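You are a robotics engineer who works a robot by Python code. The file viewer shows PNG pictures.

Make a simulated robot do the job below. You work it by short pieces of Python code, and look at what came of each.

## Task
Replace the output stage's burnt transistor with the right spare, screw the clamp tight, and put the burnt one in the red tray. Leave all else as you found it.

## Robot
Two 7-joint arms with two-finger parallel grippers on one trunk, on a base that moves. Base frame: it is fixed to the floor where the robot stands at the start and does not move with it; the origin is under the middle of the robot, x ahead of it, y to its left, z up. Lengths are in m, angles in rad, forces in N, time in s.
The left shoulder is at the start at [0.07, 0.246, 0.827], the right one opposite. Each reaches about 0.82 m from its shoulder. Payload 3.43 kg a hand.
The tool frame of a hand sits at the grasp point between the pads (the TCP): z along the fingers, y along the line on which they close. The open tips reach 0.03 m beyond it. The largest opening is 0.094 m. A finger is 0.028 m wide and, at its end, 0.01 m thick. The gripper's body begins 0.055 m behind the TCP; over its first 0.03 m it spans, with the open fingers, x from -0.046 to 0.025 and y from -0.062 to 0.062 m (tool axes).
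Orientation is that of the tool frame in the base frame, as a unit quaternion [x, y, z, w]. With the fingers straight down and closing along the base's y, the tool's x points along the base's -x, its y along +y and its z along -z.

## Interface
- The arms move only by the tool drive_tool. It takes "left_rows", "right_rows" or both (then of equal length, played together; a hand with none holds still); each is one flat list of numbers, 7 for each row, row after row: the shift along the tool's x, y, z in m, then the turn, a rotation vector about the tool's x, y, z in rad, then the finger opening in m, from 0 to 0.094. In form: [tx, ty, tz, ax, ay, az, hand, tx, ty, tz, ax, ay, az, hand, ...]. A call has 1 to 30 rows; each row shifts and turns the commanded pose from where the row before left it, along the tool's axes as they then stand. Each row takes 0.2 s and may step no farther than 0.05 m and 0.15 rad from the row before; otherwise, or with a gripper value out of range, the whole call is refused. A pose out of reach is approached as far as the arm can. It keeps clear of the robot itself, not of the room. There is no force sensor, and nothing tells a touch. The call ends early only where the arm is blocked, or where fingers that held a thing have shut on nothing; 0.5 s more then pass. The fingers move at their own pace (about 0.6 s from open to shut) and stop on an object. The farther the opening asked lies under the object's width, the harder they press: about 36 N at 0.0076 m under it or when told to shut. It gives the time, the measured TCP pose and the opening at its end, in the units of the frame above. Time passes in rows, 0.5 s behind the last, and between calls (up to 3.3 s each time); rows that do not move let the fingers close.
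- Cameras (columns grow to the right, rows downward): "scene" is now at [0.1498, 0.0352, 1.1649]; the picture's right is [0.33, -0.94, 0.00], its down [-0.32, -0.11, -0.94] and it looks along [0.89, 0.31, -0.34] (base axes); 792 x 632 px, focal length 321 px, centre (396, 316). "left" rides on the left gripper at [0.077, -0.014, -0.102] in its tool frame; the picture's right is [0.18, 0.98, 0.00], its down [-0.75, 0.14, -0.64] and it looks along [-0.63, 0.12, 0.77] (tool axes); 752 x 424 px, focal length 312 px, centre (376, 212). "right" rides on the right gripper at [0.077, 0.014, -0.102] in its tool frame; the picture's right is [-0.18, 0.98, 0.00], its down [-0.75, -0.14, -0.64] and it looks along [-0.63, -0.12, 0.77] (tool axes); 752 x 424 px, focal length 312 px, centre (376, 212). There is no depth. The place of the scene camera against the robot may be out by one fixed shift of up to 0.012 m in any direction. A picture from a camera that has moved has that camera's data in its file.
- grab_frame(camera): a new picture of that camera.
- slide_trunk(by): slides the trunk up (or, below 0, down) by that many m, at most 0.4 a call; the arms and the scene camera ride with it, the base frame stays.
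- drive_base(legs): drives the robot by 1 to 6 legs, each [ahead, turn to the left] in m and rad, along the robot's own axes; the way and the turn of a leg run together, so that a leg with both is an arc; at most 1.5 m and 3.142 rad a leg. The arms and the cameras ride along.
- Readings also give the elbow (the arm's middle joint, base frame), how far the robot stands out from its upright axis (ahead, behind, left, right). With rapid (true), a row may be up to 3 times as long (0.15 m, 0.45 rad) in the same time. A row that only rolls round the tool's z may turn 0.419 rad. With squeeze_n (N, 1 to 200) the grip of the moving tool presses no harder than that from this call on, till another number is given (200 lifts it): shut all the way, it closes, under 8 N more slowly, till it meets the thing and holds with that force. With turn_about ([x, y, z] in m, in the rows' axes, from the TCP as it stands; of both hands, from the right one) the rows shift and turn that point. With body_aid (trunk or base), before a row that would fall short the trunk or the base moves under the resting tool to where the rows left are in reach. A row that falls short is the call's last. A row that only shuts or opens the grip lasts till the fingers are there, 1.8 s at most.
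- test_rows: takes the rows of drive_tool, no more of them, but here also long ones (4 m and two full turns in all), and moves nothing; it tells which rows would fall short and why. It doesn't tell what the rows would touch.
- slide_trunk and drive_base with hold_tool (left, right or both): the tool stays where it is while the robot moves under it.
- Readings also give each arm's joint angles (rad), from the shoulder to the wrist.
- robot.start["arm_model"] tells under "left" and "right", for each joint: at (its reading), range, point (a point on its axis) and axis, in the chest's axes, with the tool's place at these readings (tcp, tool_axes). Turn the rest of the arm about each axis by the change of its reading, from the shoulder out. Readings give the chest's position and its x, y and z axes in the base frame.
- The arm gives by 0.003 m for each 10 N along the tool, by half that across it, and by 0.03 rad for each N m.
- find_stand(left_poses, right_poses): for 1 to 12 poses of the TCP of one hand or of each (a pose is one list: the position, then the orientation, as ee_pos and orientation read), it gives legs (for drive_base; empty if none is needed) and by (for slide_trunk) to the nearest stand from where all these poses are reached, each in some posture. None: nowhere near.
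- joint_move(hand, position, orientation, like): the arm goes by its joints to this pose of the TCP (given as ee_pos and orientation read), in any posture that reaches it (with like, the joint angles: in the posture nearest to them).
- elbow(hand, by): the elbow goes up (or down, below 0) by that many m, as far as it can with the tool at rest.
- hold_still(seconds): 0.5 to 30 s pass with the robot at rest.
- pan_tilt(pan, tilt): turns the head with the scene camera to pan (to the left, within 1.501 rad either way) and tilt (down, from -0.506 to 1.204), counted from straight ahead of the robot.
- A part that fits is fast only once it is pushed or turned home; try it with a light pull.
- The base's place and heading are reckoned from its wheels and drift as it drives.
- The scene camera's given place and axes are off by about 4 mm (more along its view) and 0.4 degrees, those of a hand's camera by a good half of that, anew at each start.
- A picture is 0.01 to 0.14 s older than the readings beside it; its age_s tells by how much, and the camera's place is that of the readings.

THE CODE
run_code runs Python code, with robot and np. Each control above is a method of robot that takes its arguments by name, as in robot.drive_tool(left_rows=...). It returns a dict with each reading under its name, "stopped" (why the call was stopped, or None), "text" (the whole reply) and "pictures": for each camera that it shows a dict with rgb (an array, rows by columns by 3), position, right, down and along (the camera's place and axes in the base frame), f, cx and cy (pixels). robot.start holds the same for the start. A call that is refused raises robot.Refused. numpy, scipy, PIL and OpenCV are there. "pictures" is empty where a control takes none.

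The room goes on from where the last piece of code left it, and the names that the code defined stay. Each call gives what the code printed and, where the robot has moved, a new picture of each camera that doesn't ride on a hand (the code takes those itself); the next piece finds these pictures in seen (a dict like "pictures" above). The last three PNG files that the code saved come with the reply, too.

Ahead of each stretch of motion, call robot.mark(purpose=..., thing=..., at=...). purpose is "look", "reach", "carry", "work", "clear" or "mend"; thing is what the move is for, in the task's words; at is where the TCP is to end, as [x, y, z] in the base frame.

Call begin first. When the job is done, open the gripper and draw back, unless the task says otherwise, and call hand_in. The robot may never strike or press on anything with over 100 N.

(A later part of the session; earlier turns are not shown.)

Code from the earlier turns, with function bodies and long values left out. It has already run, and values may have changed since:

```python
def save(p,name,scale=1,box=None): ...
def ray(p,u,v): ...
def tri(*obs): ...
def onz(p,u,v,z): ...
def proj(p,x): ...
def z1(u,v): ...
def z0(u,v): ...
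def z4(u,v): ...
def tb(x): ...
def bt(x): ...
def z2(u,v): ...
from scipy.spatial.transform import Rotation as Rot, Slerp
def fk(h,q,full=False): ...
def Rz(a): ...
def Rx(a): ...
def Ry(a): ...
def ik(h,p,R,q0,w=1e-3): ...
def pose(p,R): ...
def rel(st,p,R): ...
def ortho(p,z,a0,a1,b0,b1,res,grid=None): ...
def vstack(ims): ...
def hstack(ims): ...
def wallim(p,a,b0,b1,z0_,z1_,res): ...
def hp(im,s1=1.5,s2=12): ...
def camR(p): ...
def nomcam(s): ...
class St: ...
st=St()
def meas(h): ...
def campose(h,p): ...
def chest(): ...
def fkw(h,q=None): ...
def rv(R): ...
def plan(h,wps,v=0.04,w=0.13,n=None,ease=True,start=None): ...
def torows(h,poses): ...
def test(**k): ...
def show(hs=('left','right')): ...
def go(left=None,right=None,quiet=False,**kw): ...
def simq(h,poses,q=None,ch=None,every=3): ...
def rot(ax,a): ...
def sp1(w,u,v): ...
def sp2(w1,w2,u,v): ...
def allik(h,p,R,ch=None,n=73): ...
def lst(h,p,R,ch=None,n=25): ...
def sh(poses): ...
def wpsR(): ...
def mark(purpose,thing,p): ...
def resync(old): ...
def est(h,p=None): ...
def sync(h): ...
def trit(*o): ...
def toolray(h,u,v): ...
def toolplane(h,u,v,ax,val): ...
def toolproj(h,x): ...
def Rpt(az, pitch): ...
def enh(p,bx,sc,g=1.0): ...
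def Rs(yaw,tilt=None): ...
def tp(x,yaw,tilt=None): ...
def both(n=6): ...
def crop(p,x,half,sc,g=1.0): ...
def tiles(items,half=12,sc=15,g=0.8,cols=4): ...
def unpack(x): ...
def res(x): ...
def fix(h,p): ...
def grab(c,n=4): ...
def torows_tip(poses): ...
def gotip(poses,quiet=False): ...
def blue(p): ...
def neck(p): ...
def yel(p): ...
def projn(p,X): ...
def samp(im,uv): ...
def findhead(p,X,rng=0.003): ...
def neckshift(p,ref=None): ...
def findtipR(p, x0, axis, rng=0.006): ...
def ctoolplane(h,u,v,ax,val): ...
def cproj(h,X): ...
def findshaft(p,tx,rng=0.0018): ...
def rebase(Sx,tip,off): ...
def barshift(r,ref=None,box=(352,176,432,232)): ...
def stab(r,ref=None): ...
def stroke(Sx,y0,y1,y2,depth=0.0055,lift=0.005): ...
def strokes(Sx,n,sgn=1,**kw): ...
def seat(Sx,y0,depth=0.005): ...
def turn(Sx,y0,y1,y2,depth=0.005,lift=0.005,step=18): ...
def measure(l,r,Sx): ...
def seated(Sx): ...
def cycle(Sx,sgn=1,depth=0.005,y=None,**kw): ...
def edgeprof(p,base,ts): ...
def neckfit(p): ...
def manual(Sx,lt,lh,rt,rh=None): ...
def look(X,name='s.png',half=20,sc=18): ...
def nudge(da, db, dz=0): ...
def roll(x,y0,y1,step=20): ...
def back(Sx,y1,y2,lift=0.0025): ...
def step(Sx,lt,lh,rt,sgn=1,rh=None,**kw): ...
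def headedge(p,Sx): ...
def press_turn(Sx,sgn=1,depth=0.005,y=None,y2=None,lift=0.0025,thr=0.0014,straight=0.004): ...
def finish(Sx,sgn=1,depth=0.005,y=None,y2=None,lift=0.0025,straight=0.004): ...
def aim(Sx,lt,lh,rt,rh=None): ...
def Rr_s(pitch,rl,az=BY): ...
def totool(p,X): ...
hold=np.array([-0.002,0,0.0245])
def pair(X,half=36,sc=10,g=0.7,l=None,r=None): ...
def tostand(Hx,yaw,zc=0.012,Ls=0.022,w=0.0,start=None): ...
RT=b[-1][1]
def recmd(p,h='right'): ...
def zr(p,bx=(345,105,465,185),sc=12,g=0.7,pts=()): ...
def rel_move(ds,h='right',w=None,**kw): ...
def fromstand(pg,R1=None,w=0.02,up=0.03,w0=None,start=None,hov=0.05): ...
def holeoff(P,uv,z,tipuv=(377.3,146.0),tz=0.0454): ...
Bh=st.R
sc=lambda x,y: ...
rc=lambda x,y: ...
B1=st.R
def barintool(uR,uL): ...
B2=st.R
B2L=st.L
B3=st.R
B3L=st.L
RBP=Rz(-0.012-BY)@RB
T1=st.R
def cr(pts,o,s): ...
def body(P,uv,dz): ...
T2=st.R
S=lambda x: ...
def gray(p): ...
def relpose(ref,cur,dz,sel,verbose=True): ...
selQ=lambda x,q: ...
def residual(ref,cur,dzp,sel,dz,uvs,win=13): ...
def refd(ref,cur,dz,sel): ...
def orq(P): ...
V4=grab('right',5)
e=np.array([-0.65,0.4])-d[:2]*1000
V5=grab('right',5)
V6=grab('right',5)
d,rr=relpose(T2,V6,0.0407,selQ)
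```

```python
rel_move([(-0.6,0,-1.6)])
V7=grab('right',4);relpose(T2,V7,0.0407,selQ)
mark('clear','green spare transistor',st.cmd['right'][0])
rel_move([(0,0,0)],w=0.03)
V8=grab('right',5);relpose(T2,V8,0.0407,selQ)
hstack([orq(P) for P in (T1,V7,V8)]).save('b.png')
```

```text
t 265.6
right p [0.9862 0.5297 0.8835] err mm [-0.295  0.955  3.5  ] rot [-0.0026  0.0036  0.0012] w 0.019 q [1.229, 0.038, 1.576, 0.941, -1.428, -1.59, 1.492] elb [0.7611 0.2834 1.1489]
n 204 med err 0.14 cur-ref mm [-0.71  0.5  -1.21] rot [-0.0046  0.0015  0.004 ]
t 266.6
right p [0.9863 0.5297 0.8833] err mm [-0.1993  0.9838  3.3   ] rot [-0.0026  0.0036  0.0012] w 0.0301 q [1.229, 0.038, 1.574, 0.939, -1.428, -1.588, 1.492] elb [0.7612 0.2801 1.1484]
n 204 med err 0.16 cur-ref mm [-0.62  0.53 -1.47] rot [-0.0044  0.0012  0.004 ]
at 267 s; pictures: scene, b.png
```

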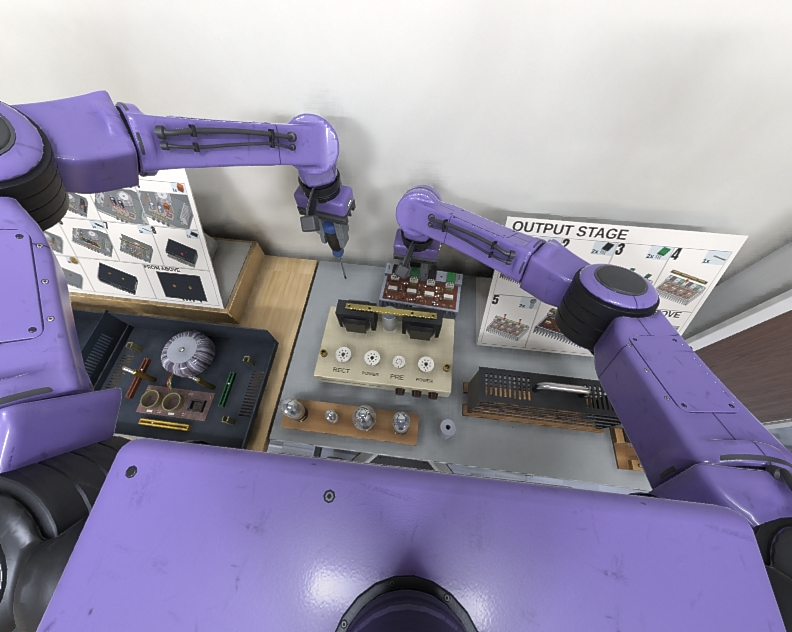

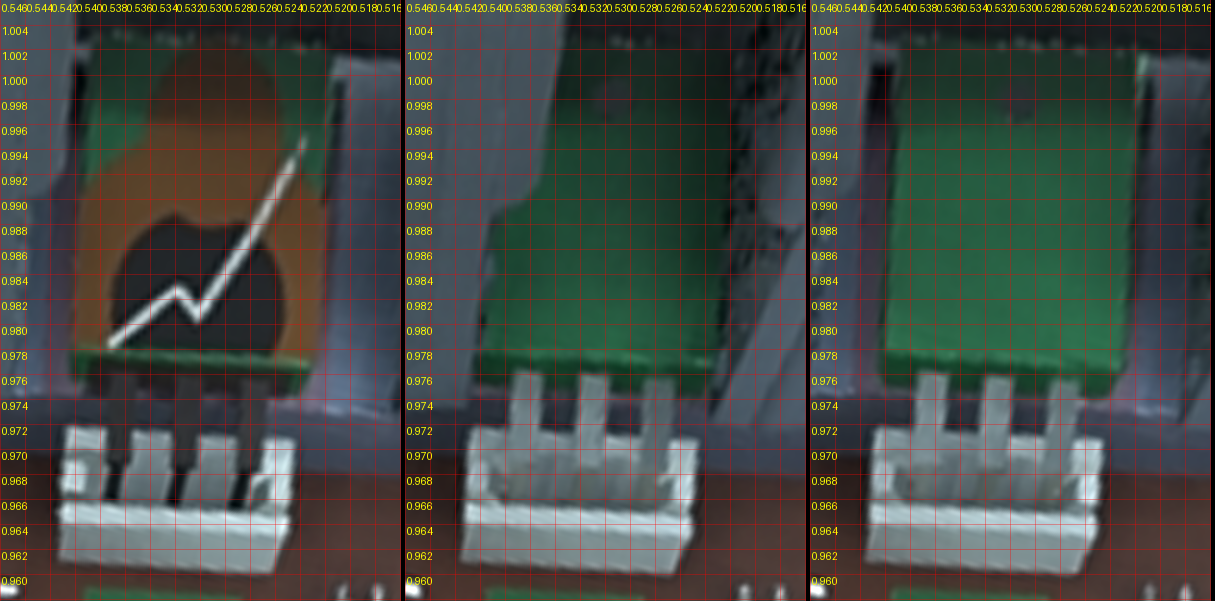

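```python
Rm_=Rot.from_matrix([V7['tool'][1],V8['tool'][1],meas('right')[1]]).mean().as_matrix()
p0=est('right')[0];st.cmd['right']=(p0,Rm_)
pk=np.array([0.8367,0.5675,0.9531])
sl=Slerp([0,1],Rot.from_matrix([Rm_,RBP]));S=lambda x:sl(x).as_matrix()
mark('reach','clamp bar',pk)
go(right=plan('right',[(p0+[-0.001,0,0.02],Rm_,0.03),([0.968,0.532,0.96],S(0.05),0.03),([0.895,0.552,0.988],S(0.55),0.026),(pk+[0.001,0,0.02],RBP,0.024),(pk+[0,0,0.003],RBP,0.024)],v=0.035,w=0.14))
K1=grab('right',5);print(K1['tool'])
hstack([zr(P,(310,0,430,260),4) for P in (K1,B1)]).save('a.png')
```

```text
t 270.2
right p [0.838  0.5678 0.9547] err mm [ 1.2889  0.3031 -1.4   ] rot [ 0.0028 -0.0012 -0.0021] w 0.0239 q [1.232, 0.194, 1.607, 1.67, -1.393, -1.901, 0.541] elb [0.7601 0.2381 1.1541]
(array([0.8371, 0.5695, 0.9544]), array([[-0.0138, -0.9949,  0.1001],
       [-0.9999,  0.0138,  0.0003],
       [-0.0016, -0.1001, -0.995 ]]))
at 270 s; pictures: scene, a.png
```

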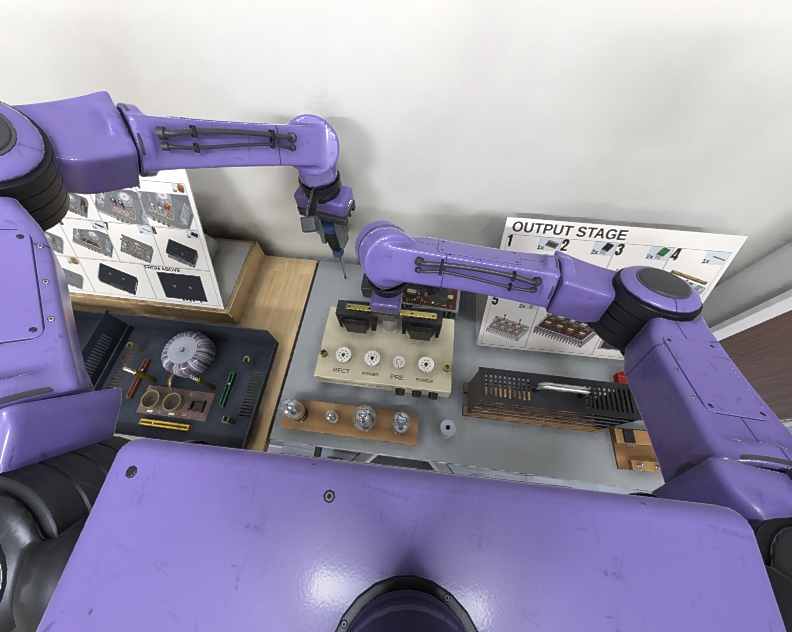

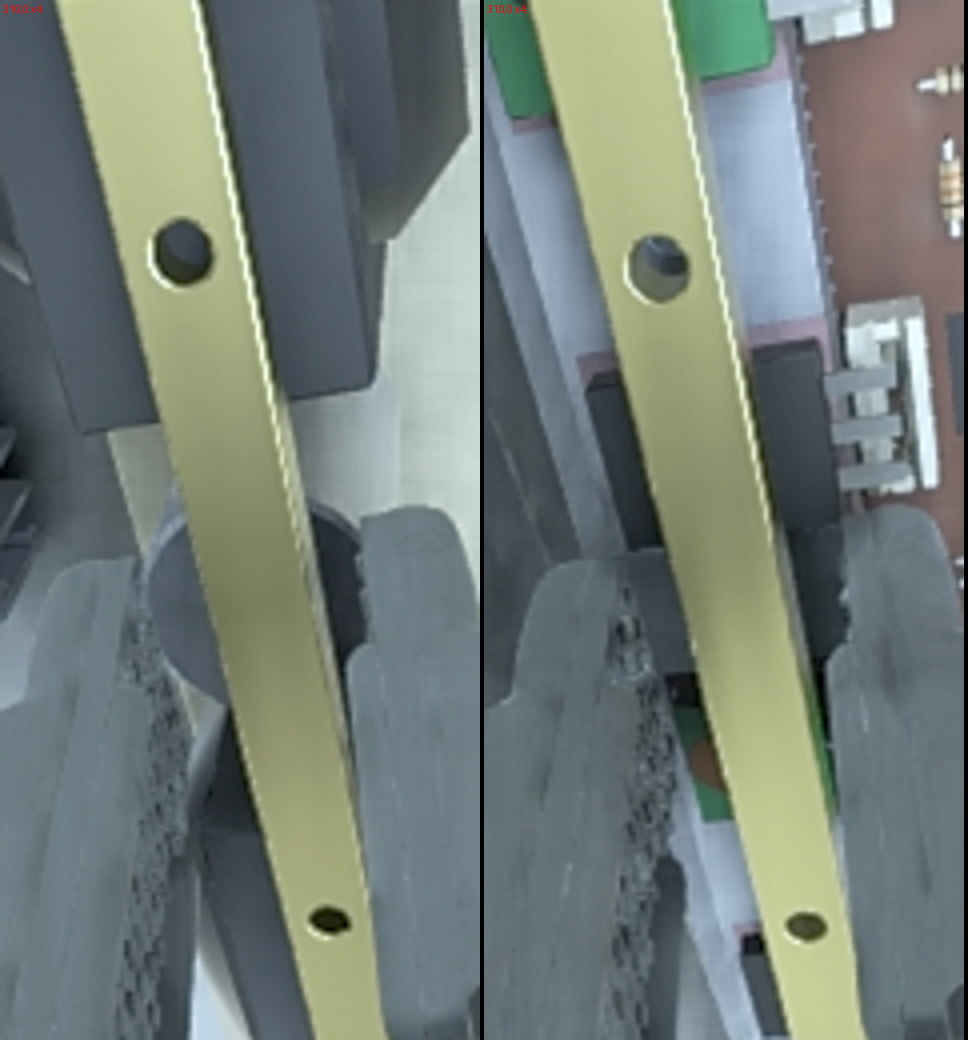

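```python
c=barintool(*cr([(182,253),(329,920)],(310,0),4));ref=ctoolplane('right',310+182/4,265/4,2,0.0253)-[0.043,0,0];print(c,ref)
p,Rc=st.cmd['right'];p=p+K1['tool'][1]@(c-ref)
go(right=[(p,Rc,0.019),(p,Rc,0.0)],squeeze_n=25)
K2=grab('right',4)
mark('carry','clamp bar',B2['tool'][0])
rel_move([(0,0,4),(2,0,15)])
K3=grab('right',4)
hstack([zr(P,(310,0,430,260),4) for P in (K2,K3,B3)]).save('a.png')
```

```text
[0.0442 0.0002 0.0265] [-0.0418  0.0006  0.0265] yaw -0.004178166510220632
[0.0012 0.0004 0.0265] [0.0005 0.0001 0.0253]
t 271.0
right p [0.8366 0.567  0.955 ] err mm [0.0446 0.1781 0.1236] rot [0.0034 0.0031 0.0007] w 0.0112 q [1.232, 0.199, 1.606, 1.677, -1.393, -1.899, 0.539] elb [0.7629 0.2345 1.1535]
t 272.0
right p [0.838  0.5668 0.9689] err mm [-0.5376 -0.0212 -0.9764] rot [ 0.004   0.0004 -0.0021] w 0.0112 q [1.269, 0.201, 1.611, 1.686, -1.347, -1.915, 0.553] elb [0.7651 0.2345 1.1648]
at 272 s; pictures: scene, a.png
```

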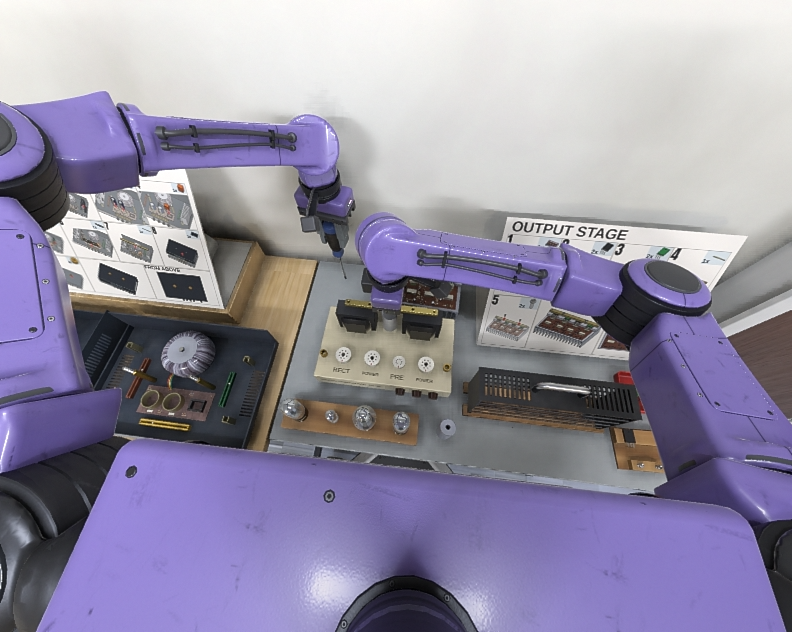

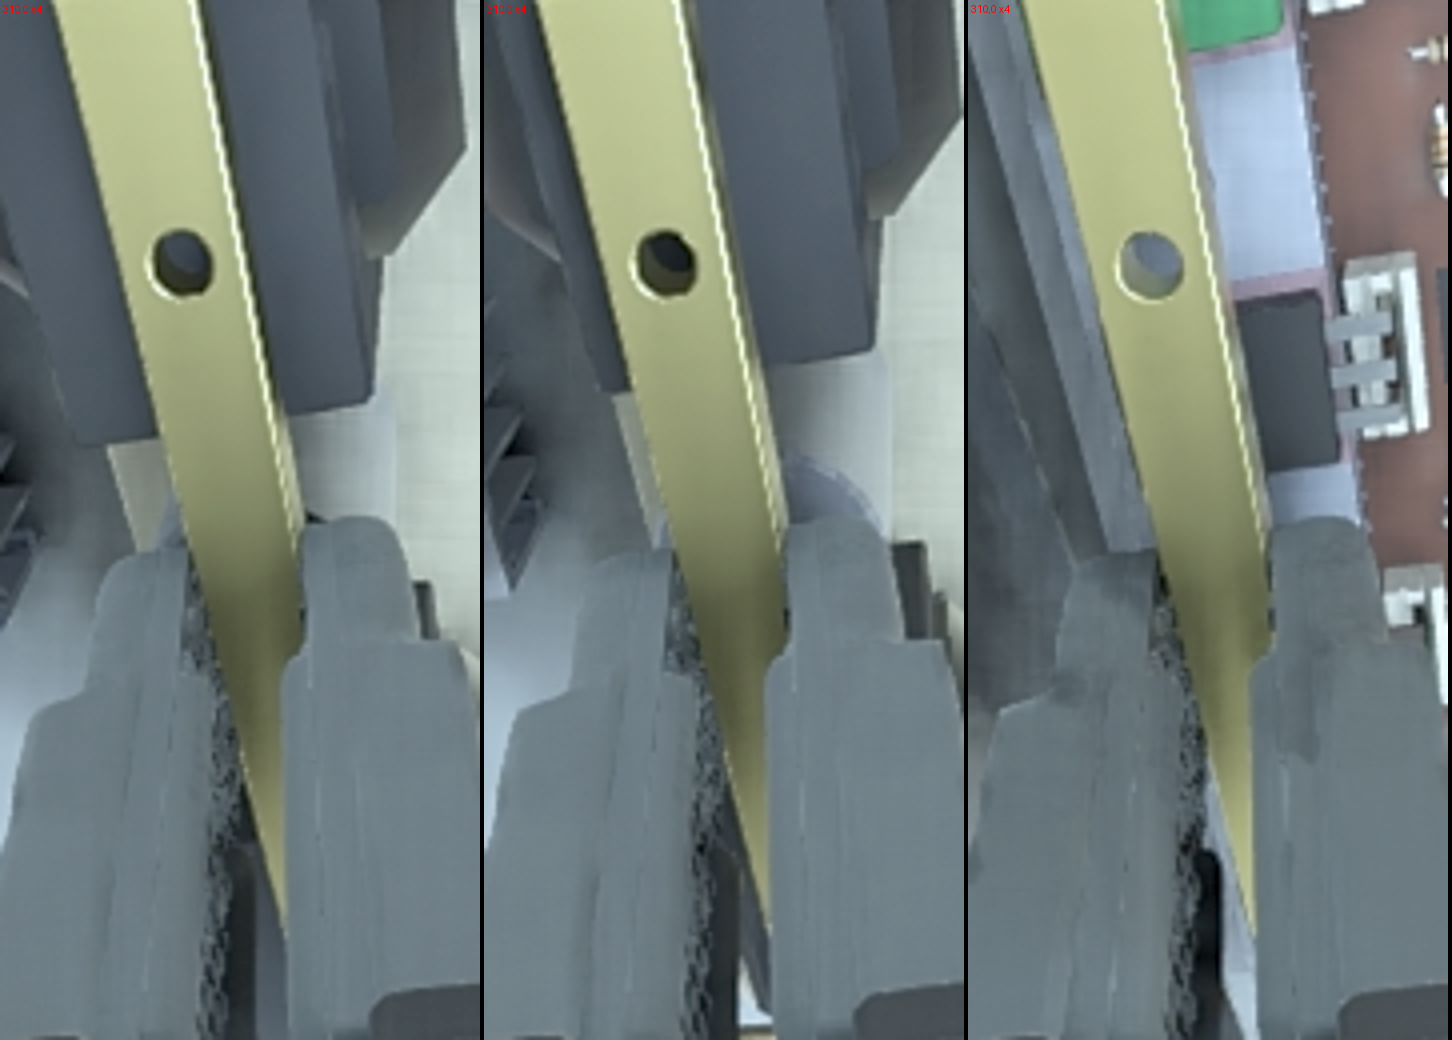

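```python
Rm_=Rot.from_matrix([K2['tool'][1],K3['tool'][1],meas('right')[1]]).mean().as_matrix()
p0=est('right')[0];st.cmd['right']=(p0,Rm_)
RB2=Rot.from_matrix([B1['tool'][1],B2['tool'][1],B3['tool'][1]]).mean().as_matrix()
pb2=np.array([0.9858,0.5075,0.891])
go(right=plan('right',[([0.885,0.552,0.982],Rm_,0),([0.968,0.513,0.95],RB2,0),(pb2+[0,0,0.019],RB2,0)],v=0.03))
both(6);K4=st.R;K4L=st.L
selB=lambda x,q:0.905<x[0]-0.064*(x[1]-0.53)<0.960 and 0.43<x[1]<0.575 and q[1]>8 and (q[0]>440 or q[1]<120) and (q[0]>462 or q[1]<190)
for P in (B1,B3,Bh,K4): relpose(B2,P,0.0458,selB)
hstack([zr(K4,(310,0,430,260),4),vstack([zr(K4L,(150,90,280,160),7),zr(B3L,(150,90,280,160),7)])]).save('a.png')
```

```text
t 274.2
right p [0.9853 0.5061 0.9111] err mm [-0.5316 -1.4184  1.1   ] rot [ 0.0035  0.0009 -0.0038] w 0.0112 q [1.18, 0.161, 1.726, 1.133, -1.515, -1.723, 0.009] elb [0.7572 0.244  1.1411]
n 228 med err 0.16 cur-ref mm [-1.15  0.23  0.99] rot [-0.0008 -0.0017 -0.0008]
n 228 med err 0.22 cur-ref mm [-0.07  0.26 16.58] rot [ 0.0007 -0.0016 -0.0007]
n 219 med err 0.31 cur-ref mm [-6.57  2.62 30.22] rot [-0.001  -0.0021  0.0002]
n 228 med err 0.23 cur-ref mm [ 0.15 -1.71 20.24] rot [ 0.0024  0.0014 -0.0047]
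at 274 s; pictures: scene, a.png
```

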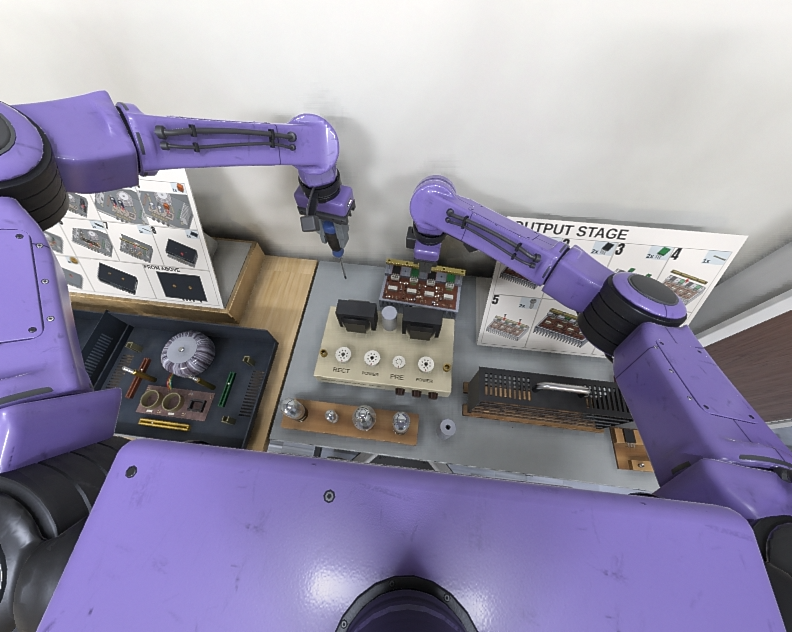

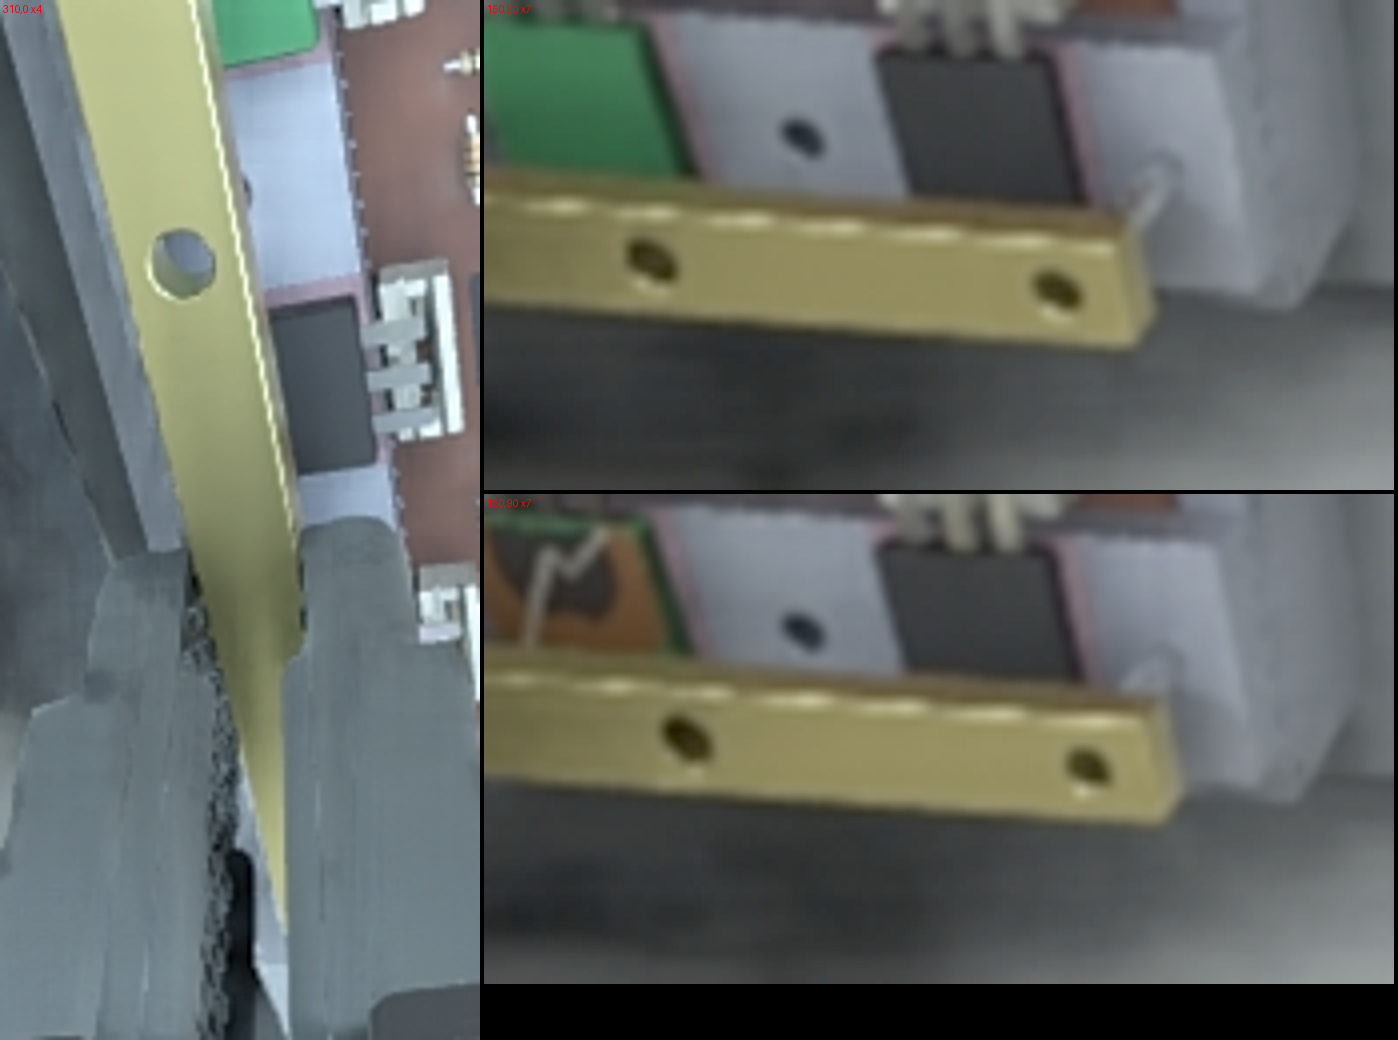

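```python
p,Rc=st.cmd['right'];Rn=Rot.from_rotvec([-0.0015,0,0.005]).as_matrix()@Rc
go(right=[(p+np.array([-0.5,2.0,-3])/1000,Rn,0),(p+np.array([-0.55,2.3,-6.3])/1000,Rn,0)])
both(6);K5=st.R;K5L=st.L;relpose(B2,K5,0.0458,selB)
hstack([zr(K5,(310,0,430,260),4),vstack([zr(K5L,(150,90,280,160),7),zr(B3L,(150,90,280,160),7)])]).save('a.png')
```

```text
t 275.1
right p [0.9857 0.5075 0.9049] err mm [ 0.438  -2.3386  1.2   ] rot [-0.0027  0.0015  0.0009] w 0.0112 q [1.176, 0.145, 1.714, 1.11, -1.525, -1.709, -0.007] elb [0.7593 0.2512 1.138 ]
n 228 med err 0.23 cur-ref mm [-0.43  0.56 13.14] rot [-0.0065  0.0008  0.005 ]
at 275 s; pictures: scene, a.png
```

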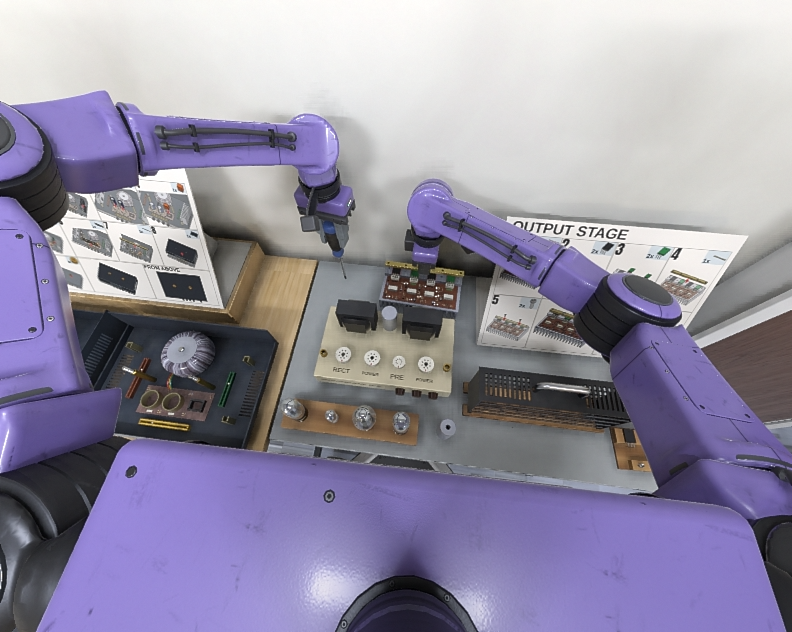

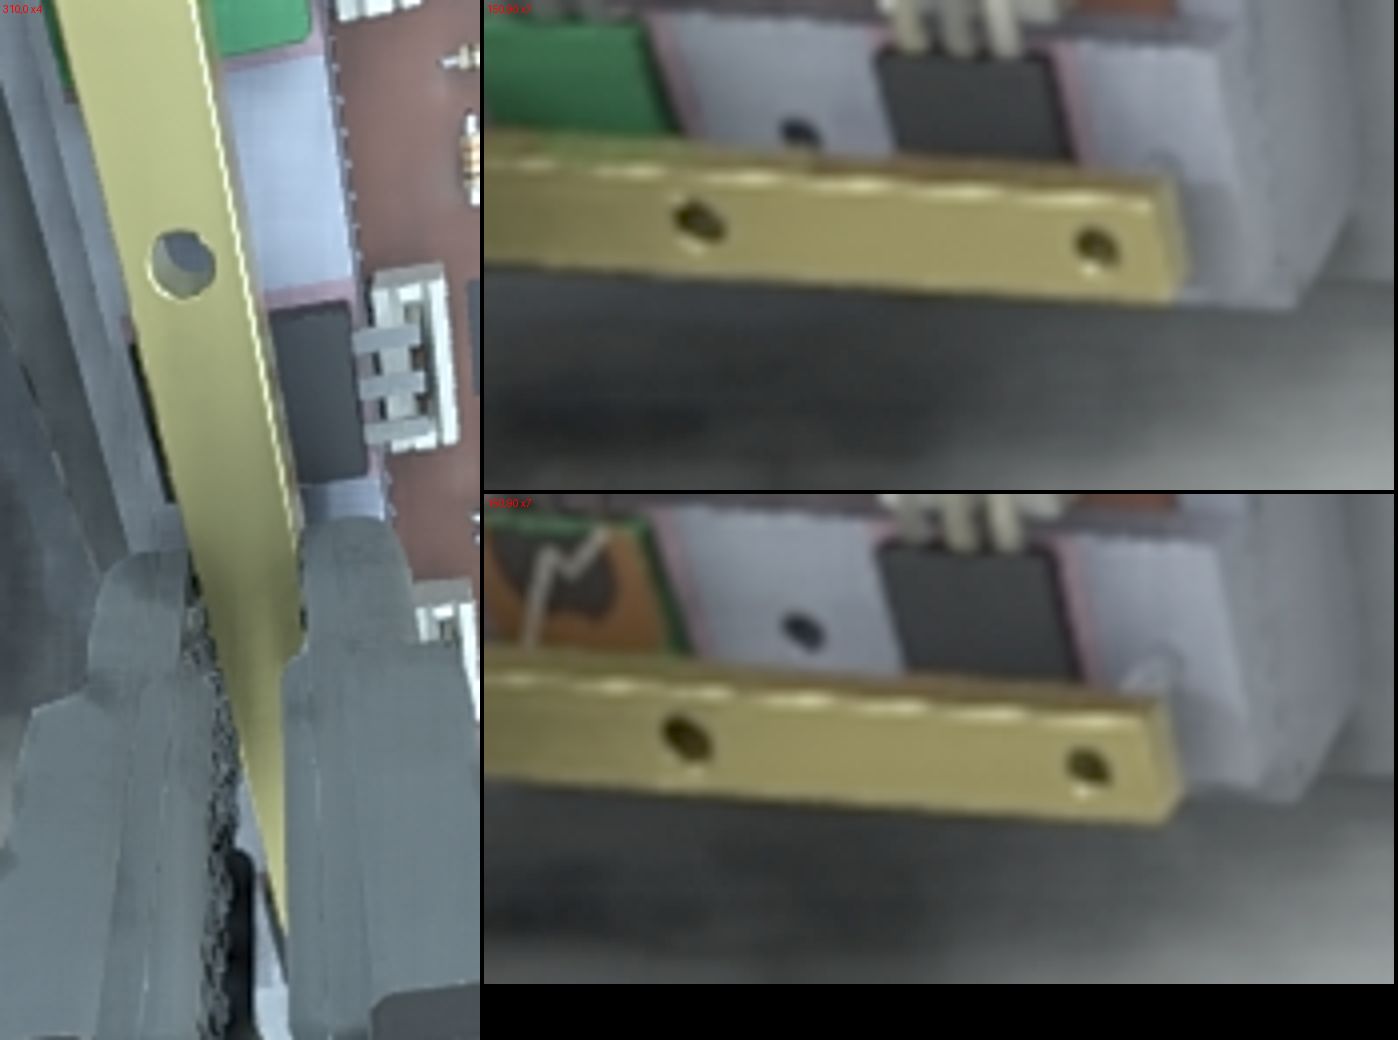

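```python
p,Rc=st.cmd['right'];Rn=Rot.from_rotvec([0.002,0,-0.003]).as_matrix()@Rc
go(right=[(p+np.array([0,0.2,-1.5])/1000,Rn,0),(p+np.array([0,0.3,-5])/1000,Rn,0)])
both(5);K6=st.R;K6L=st.L;relpose(B2,K6,0.0458,selB)
hstack([zr(K6,(310,0,430,260),4),vstack([zr(K6L,(150,90,280,160),7),zr(B2L,(150,90,280,160),7)])]).save('a.png')
```

```text
t 275.8
right p [0.9863 0.5092 0.8992] err mm [ 1.0583 -0.8849  0.5   ] rot [-0.0032  0.0031 -0.0016] w 0.0112 q [1.171, 0.141, 1.707, 1.101, -1.532, -1.691, -0.012] elb [0.7598 0.2525 1.1341]
n 228 med err 0.23 cur-ref mm [-0.47  0.93  7.98] rot [-0.0025  0.0006  0.0002]
at 276 s; pictures: scene, a.png
```

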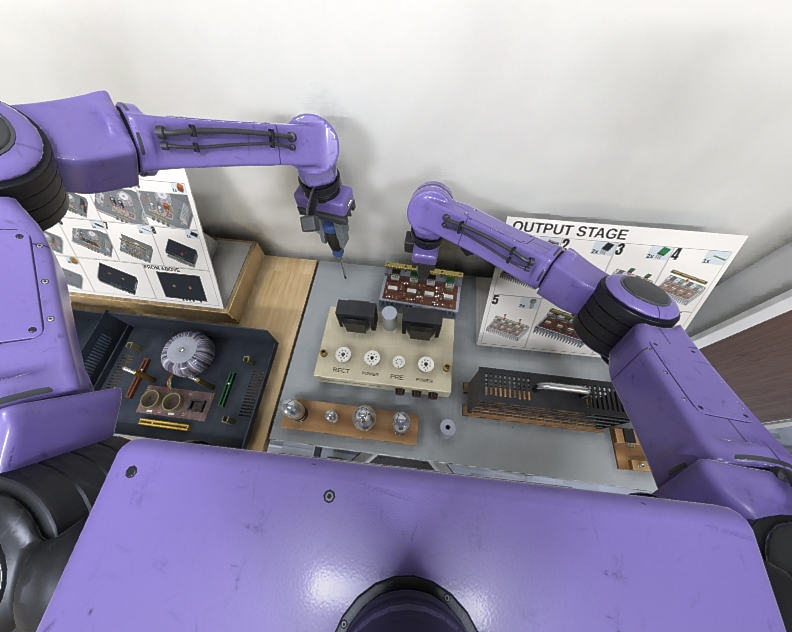

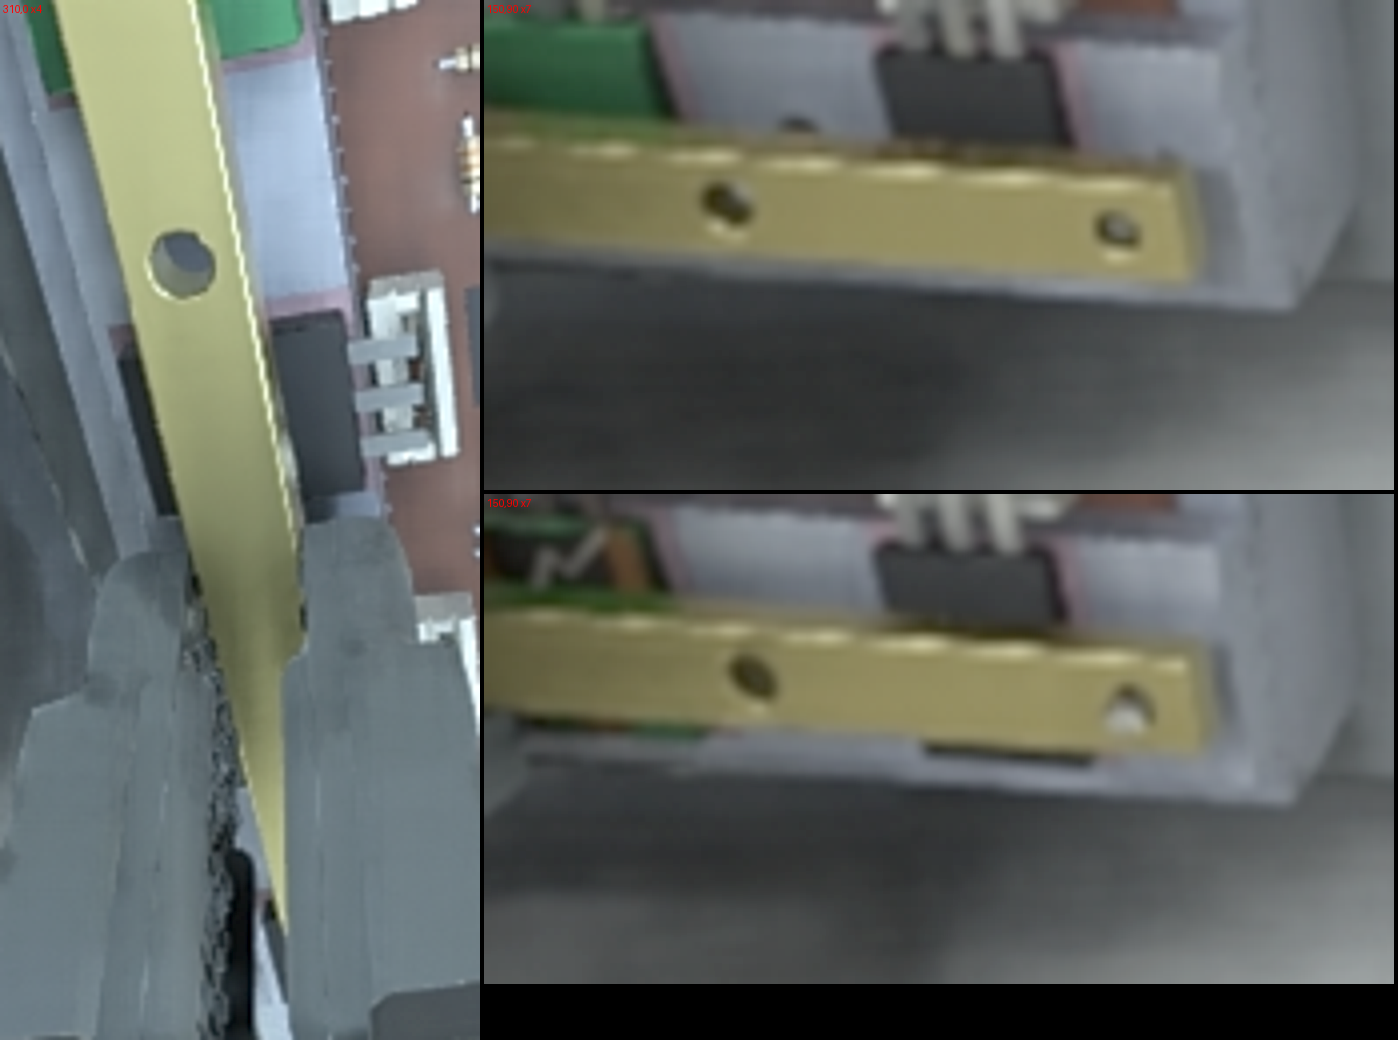

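```python
rel_move([(0,0,-3),(0,0,-6.8)])
K7=grab('right',5);d,rr=relpose(B2,K7,0.0458,selB)
e=np.clip((np.array([-0.4,0.8])-d[:2]*1000)*0.8,-0.7,0.7);print(e)
assert d[2]<0.0025
mark('work','clamp bar',pb2)
rel_move([(e[0],e[1],-0.6),(e[0],e[1],-d[2]*1000-3)])
both(5);K8=st.R;K8L=st.L;relpose(B2,K8,0.0458,selB)
hstack([zr(K8,(310,0,430,260),4),zr(B1,(310,0,430,260),4),vstack([zr(K8L,(170,90,270,160),7),zr(st.Lbar,(170,90,270,160),7)])]).save('a.png')
```

```text
t 276.6
right p [0.9863 0.5081 0.8939] err mm [ 1.0885 -2.0247  2.    ] rot [-0.0044  0.0015 -0.0017] w 0.0112 q [1.164, 0.134, 1.7, 1.082, -1.543, -1.672, -0.026] elb [0.7533 0.2552 1.135 ]
n 228 med err 0.14 cur-ref mm [0.13 0.88 1.51] rot [-0.0041 -0.0005  0.0005]
[-0.4274 -0.0627]
t 277.4
right p [0.9865 0.5073 0.8915] err mm [ 1.6511 -2.7568  4.1136] rot [ 0.0019 -0.0035 -0.003 ] w 0.0112 q [1.162, 0.14, 1.695, 1.089, -1.55, -1.658, -0.026] elb [0.7579 0.253  1.1326]
n 228 med err 0.17 cur-ref mm [-0.44  0.82  0.15] rot [ 0.0019 -0.0049 -0.0007]
at 277 s; pictures: scene, a.png
```

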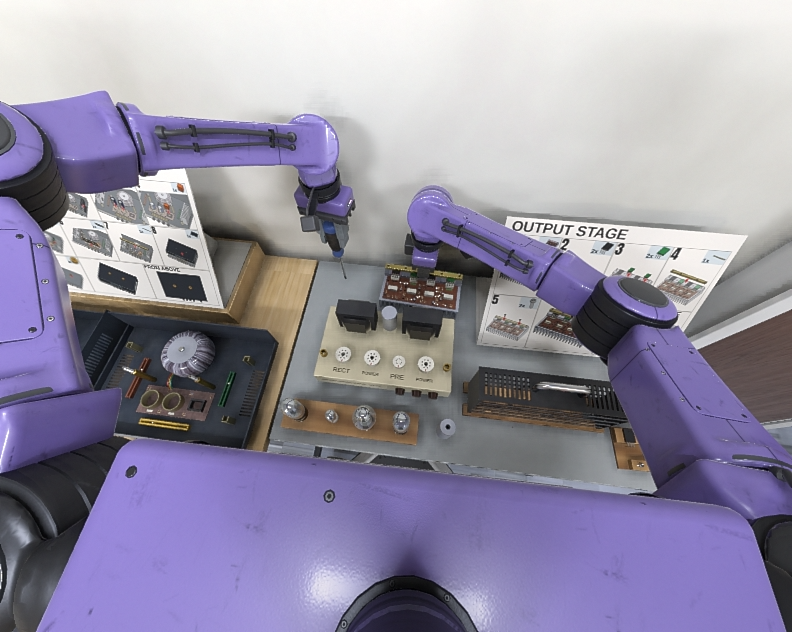

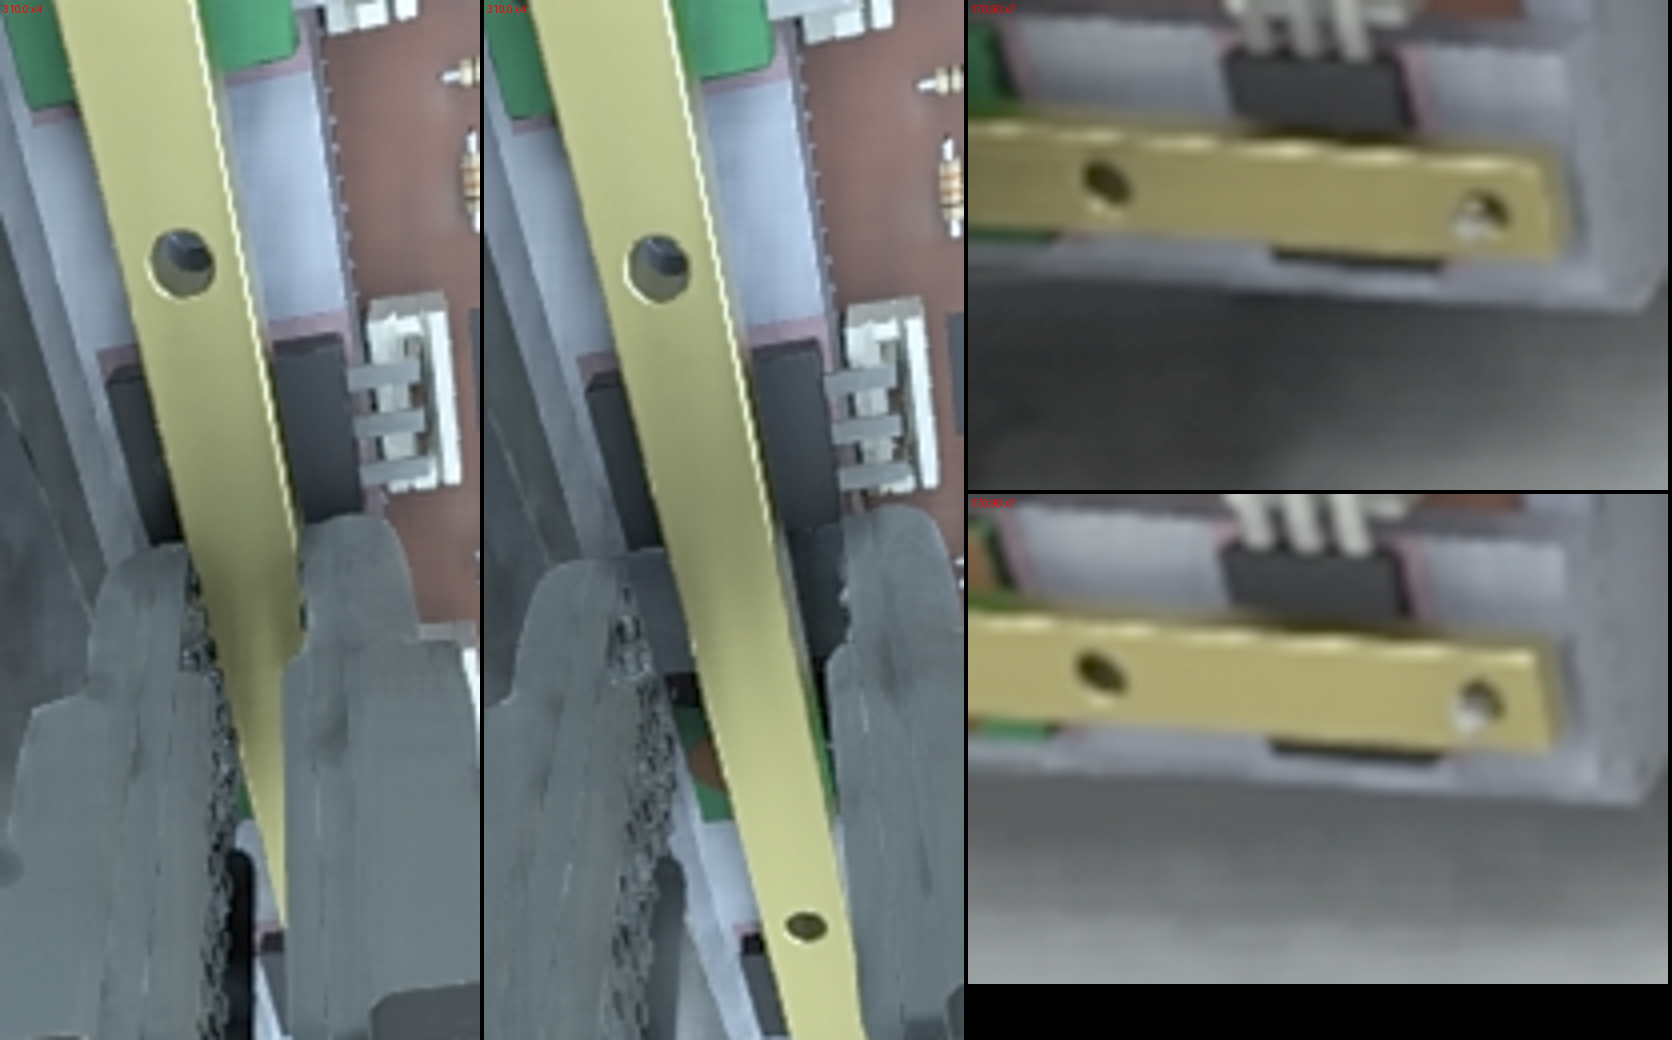

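```python
p,Rc=st.cmd['right']
mark('clear','clamp bar',p+[0,0,0.004])
go(right=[(p+[0,0,0.0018],Rc,0.0),(p+[0,0,0.0018],Rc,0.016),(p+[0,0,0.004],Rc,0.024)])
both(5);K9=st.R;K9L=st.L;relpose(B2,K9,0.0458,selB)
zb=B2['tool'][0][2]-0.0254
def orb(P): return ortho(refd(B2,P,0.0458,selB),zb,0.97,1.005,0.45,0.565,0.00008,0.002)
vstack([orb(B1),orb(K9)]).save('b.png')
vstack([zr(K9L,(170,90,270,160),7),zr(st.Lbar,(170,90,270,160),7)]).save('a.png')
```

```text
t 278.5
right p [0.9843 0.509  0.8913] err mm [-0.5446 -1.0165 -0.0864] rot [ 0.0039  0.0053 -0.0057] w 0.024 q [1.166, 0.138, 1.693, 1.091, -1.538, -1.667, -0.023] elb [0.7545 0.2553 1.133 ]
n 228 med err 0.18 cur-ref mm [-1.77  1.43  0.37] rot [0.0002 0.0038 0.0001]
at 279 s; pictures: scene, b.png, a.png
```

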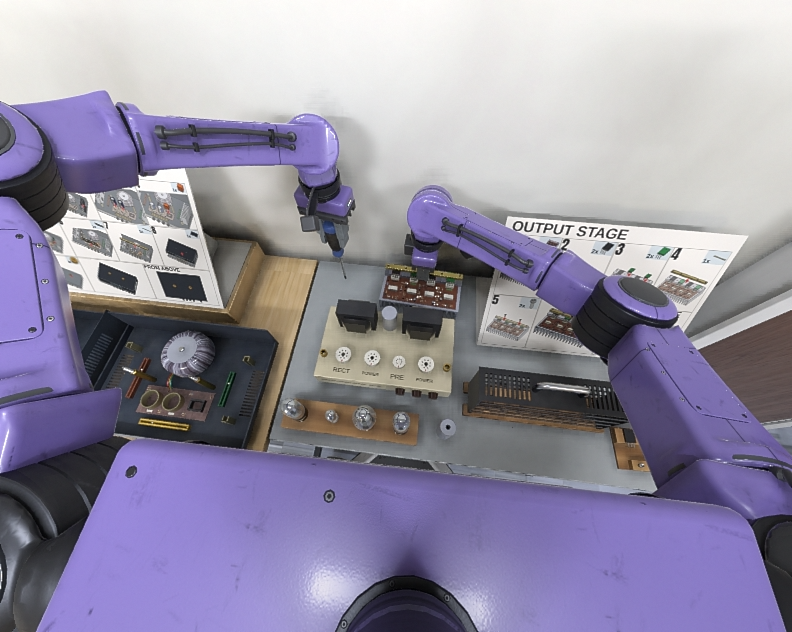

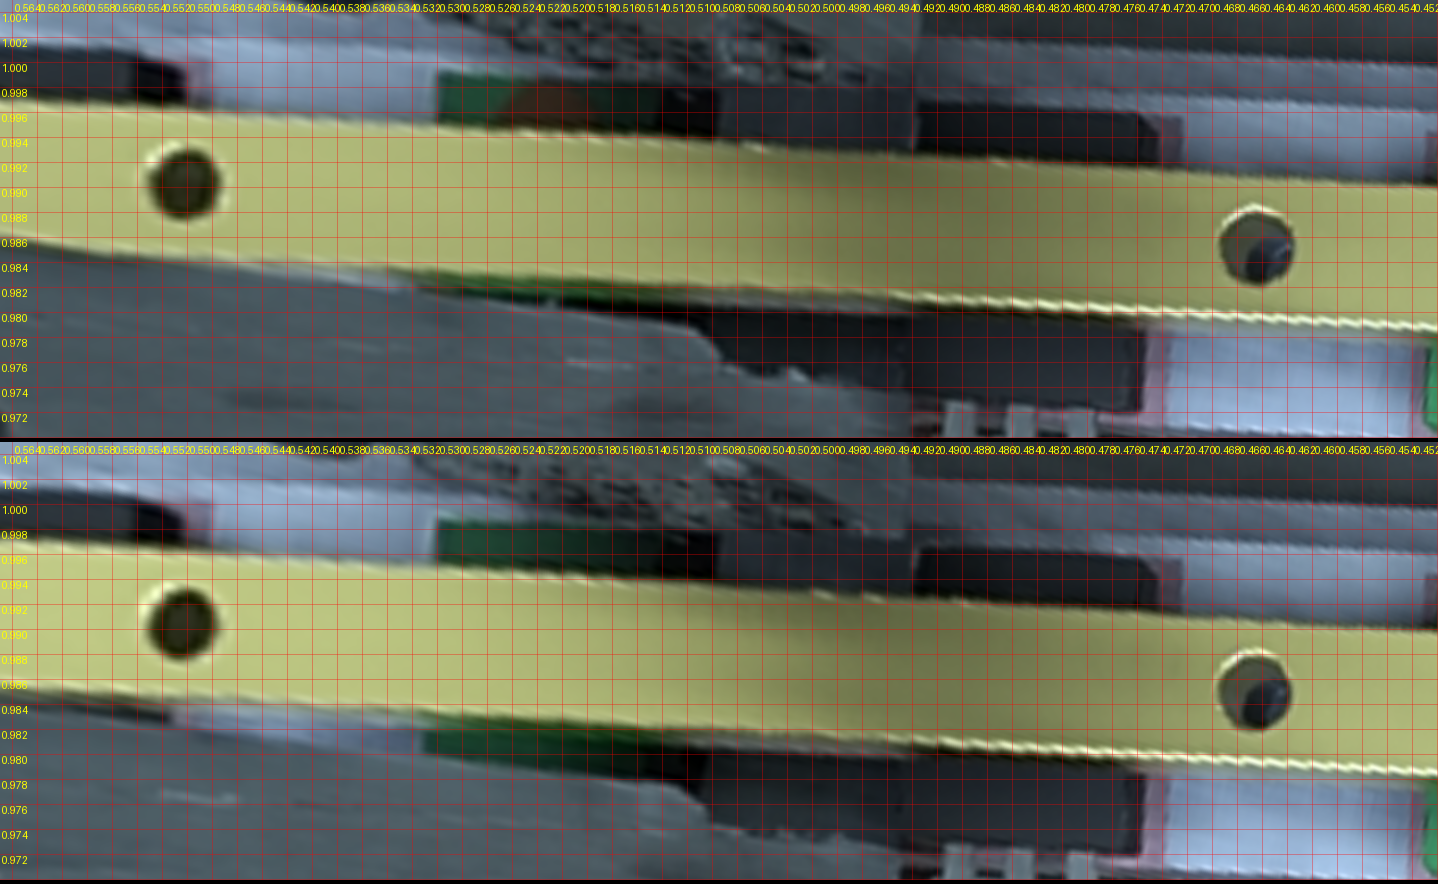

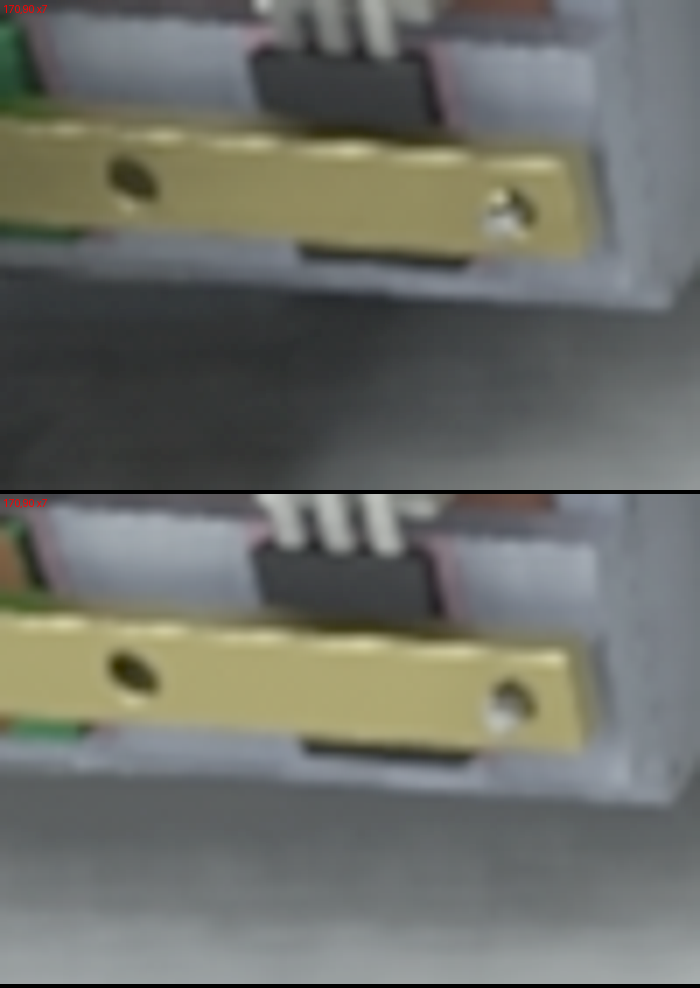

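```python
Rm_=Rot.from_matrix([K6['tool'][1],K7['tool'][1],K9['tool'][1],meas('right')[1]]).mean().as_matrix()
p0=est('right')[0];st.cmd['right']=(p0,Rm_)
p1=(st.scr1[1][0]+st.scr1[2]['tool'][0])/2;print(p1)
sl=Slerp([0,1],Rot.from_matrix([RT,Rm_]));S=lambda x:sl(x).as_matrix()
pl=plan('right',[(p0+[-0.002,0,0.025],Rm_,0.024),(p0+[-0.02,0,0.075],Rm_,0.024),([0.905,0.455,1.025],S(0.9),0.024),([0.83,0.27,1.045],S(0.45),0.024),([0.73,0.075,1.025],S(0.05),0.024),([p1[0]+0.02,p1[1]-0.005,0.945],RT,0.024),(p1+[0,0,0.03],RT,0.024),(p1+[0,0,0.004],RT,0.024)],v=0.035)
test(right=pl);mark('reach','left clamp screw',p1);go(right=pl)
W1=grab('right',5);print(W1['tool'])
hstack([zr(P,(257,100,437,200),5,pts=[cproj('right',hold)]) for P in (W1,st.scr1[2])]).save('a.png')
```

```text
[0.6128 0.0528 0.8504]
every row is in reach
t 284.0
right p [0.6144 0.0507 0.8536] err mm [ 1.6213 -2.1347 -0.8131] rot [-0.003   0.0006 -0.0005] w 0.024 q [1.365, 2.18, 0.918, 2.297, -1.892, -0.935, 0.524] elb [0.344  0.0049 1.2622]
(array([0.6139, 0.0512, 0.8521]), array([[-0.9945, -0.0304,  0.1   ],
       [-0.0304,  0.9995,  0.0008],
       [-0.1   , -0.0022, -0.995 ]]))
at 284 s; pictures: scene, a.png
```

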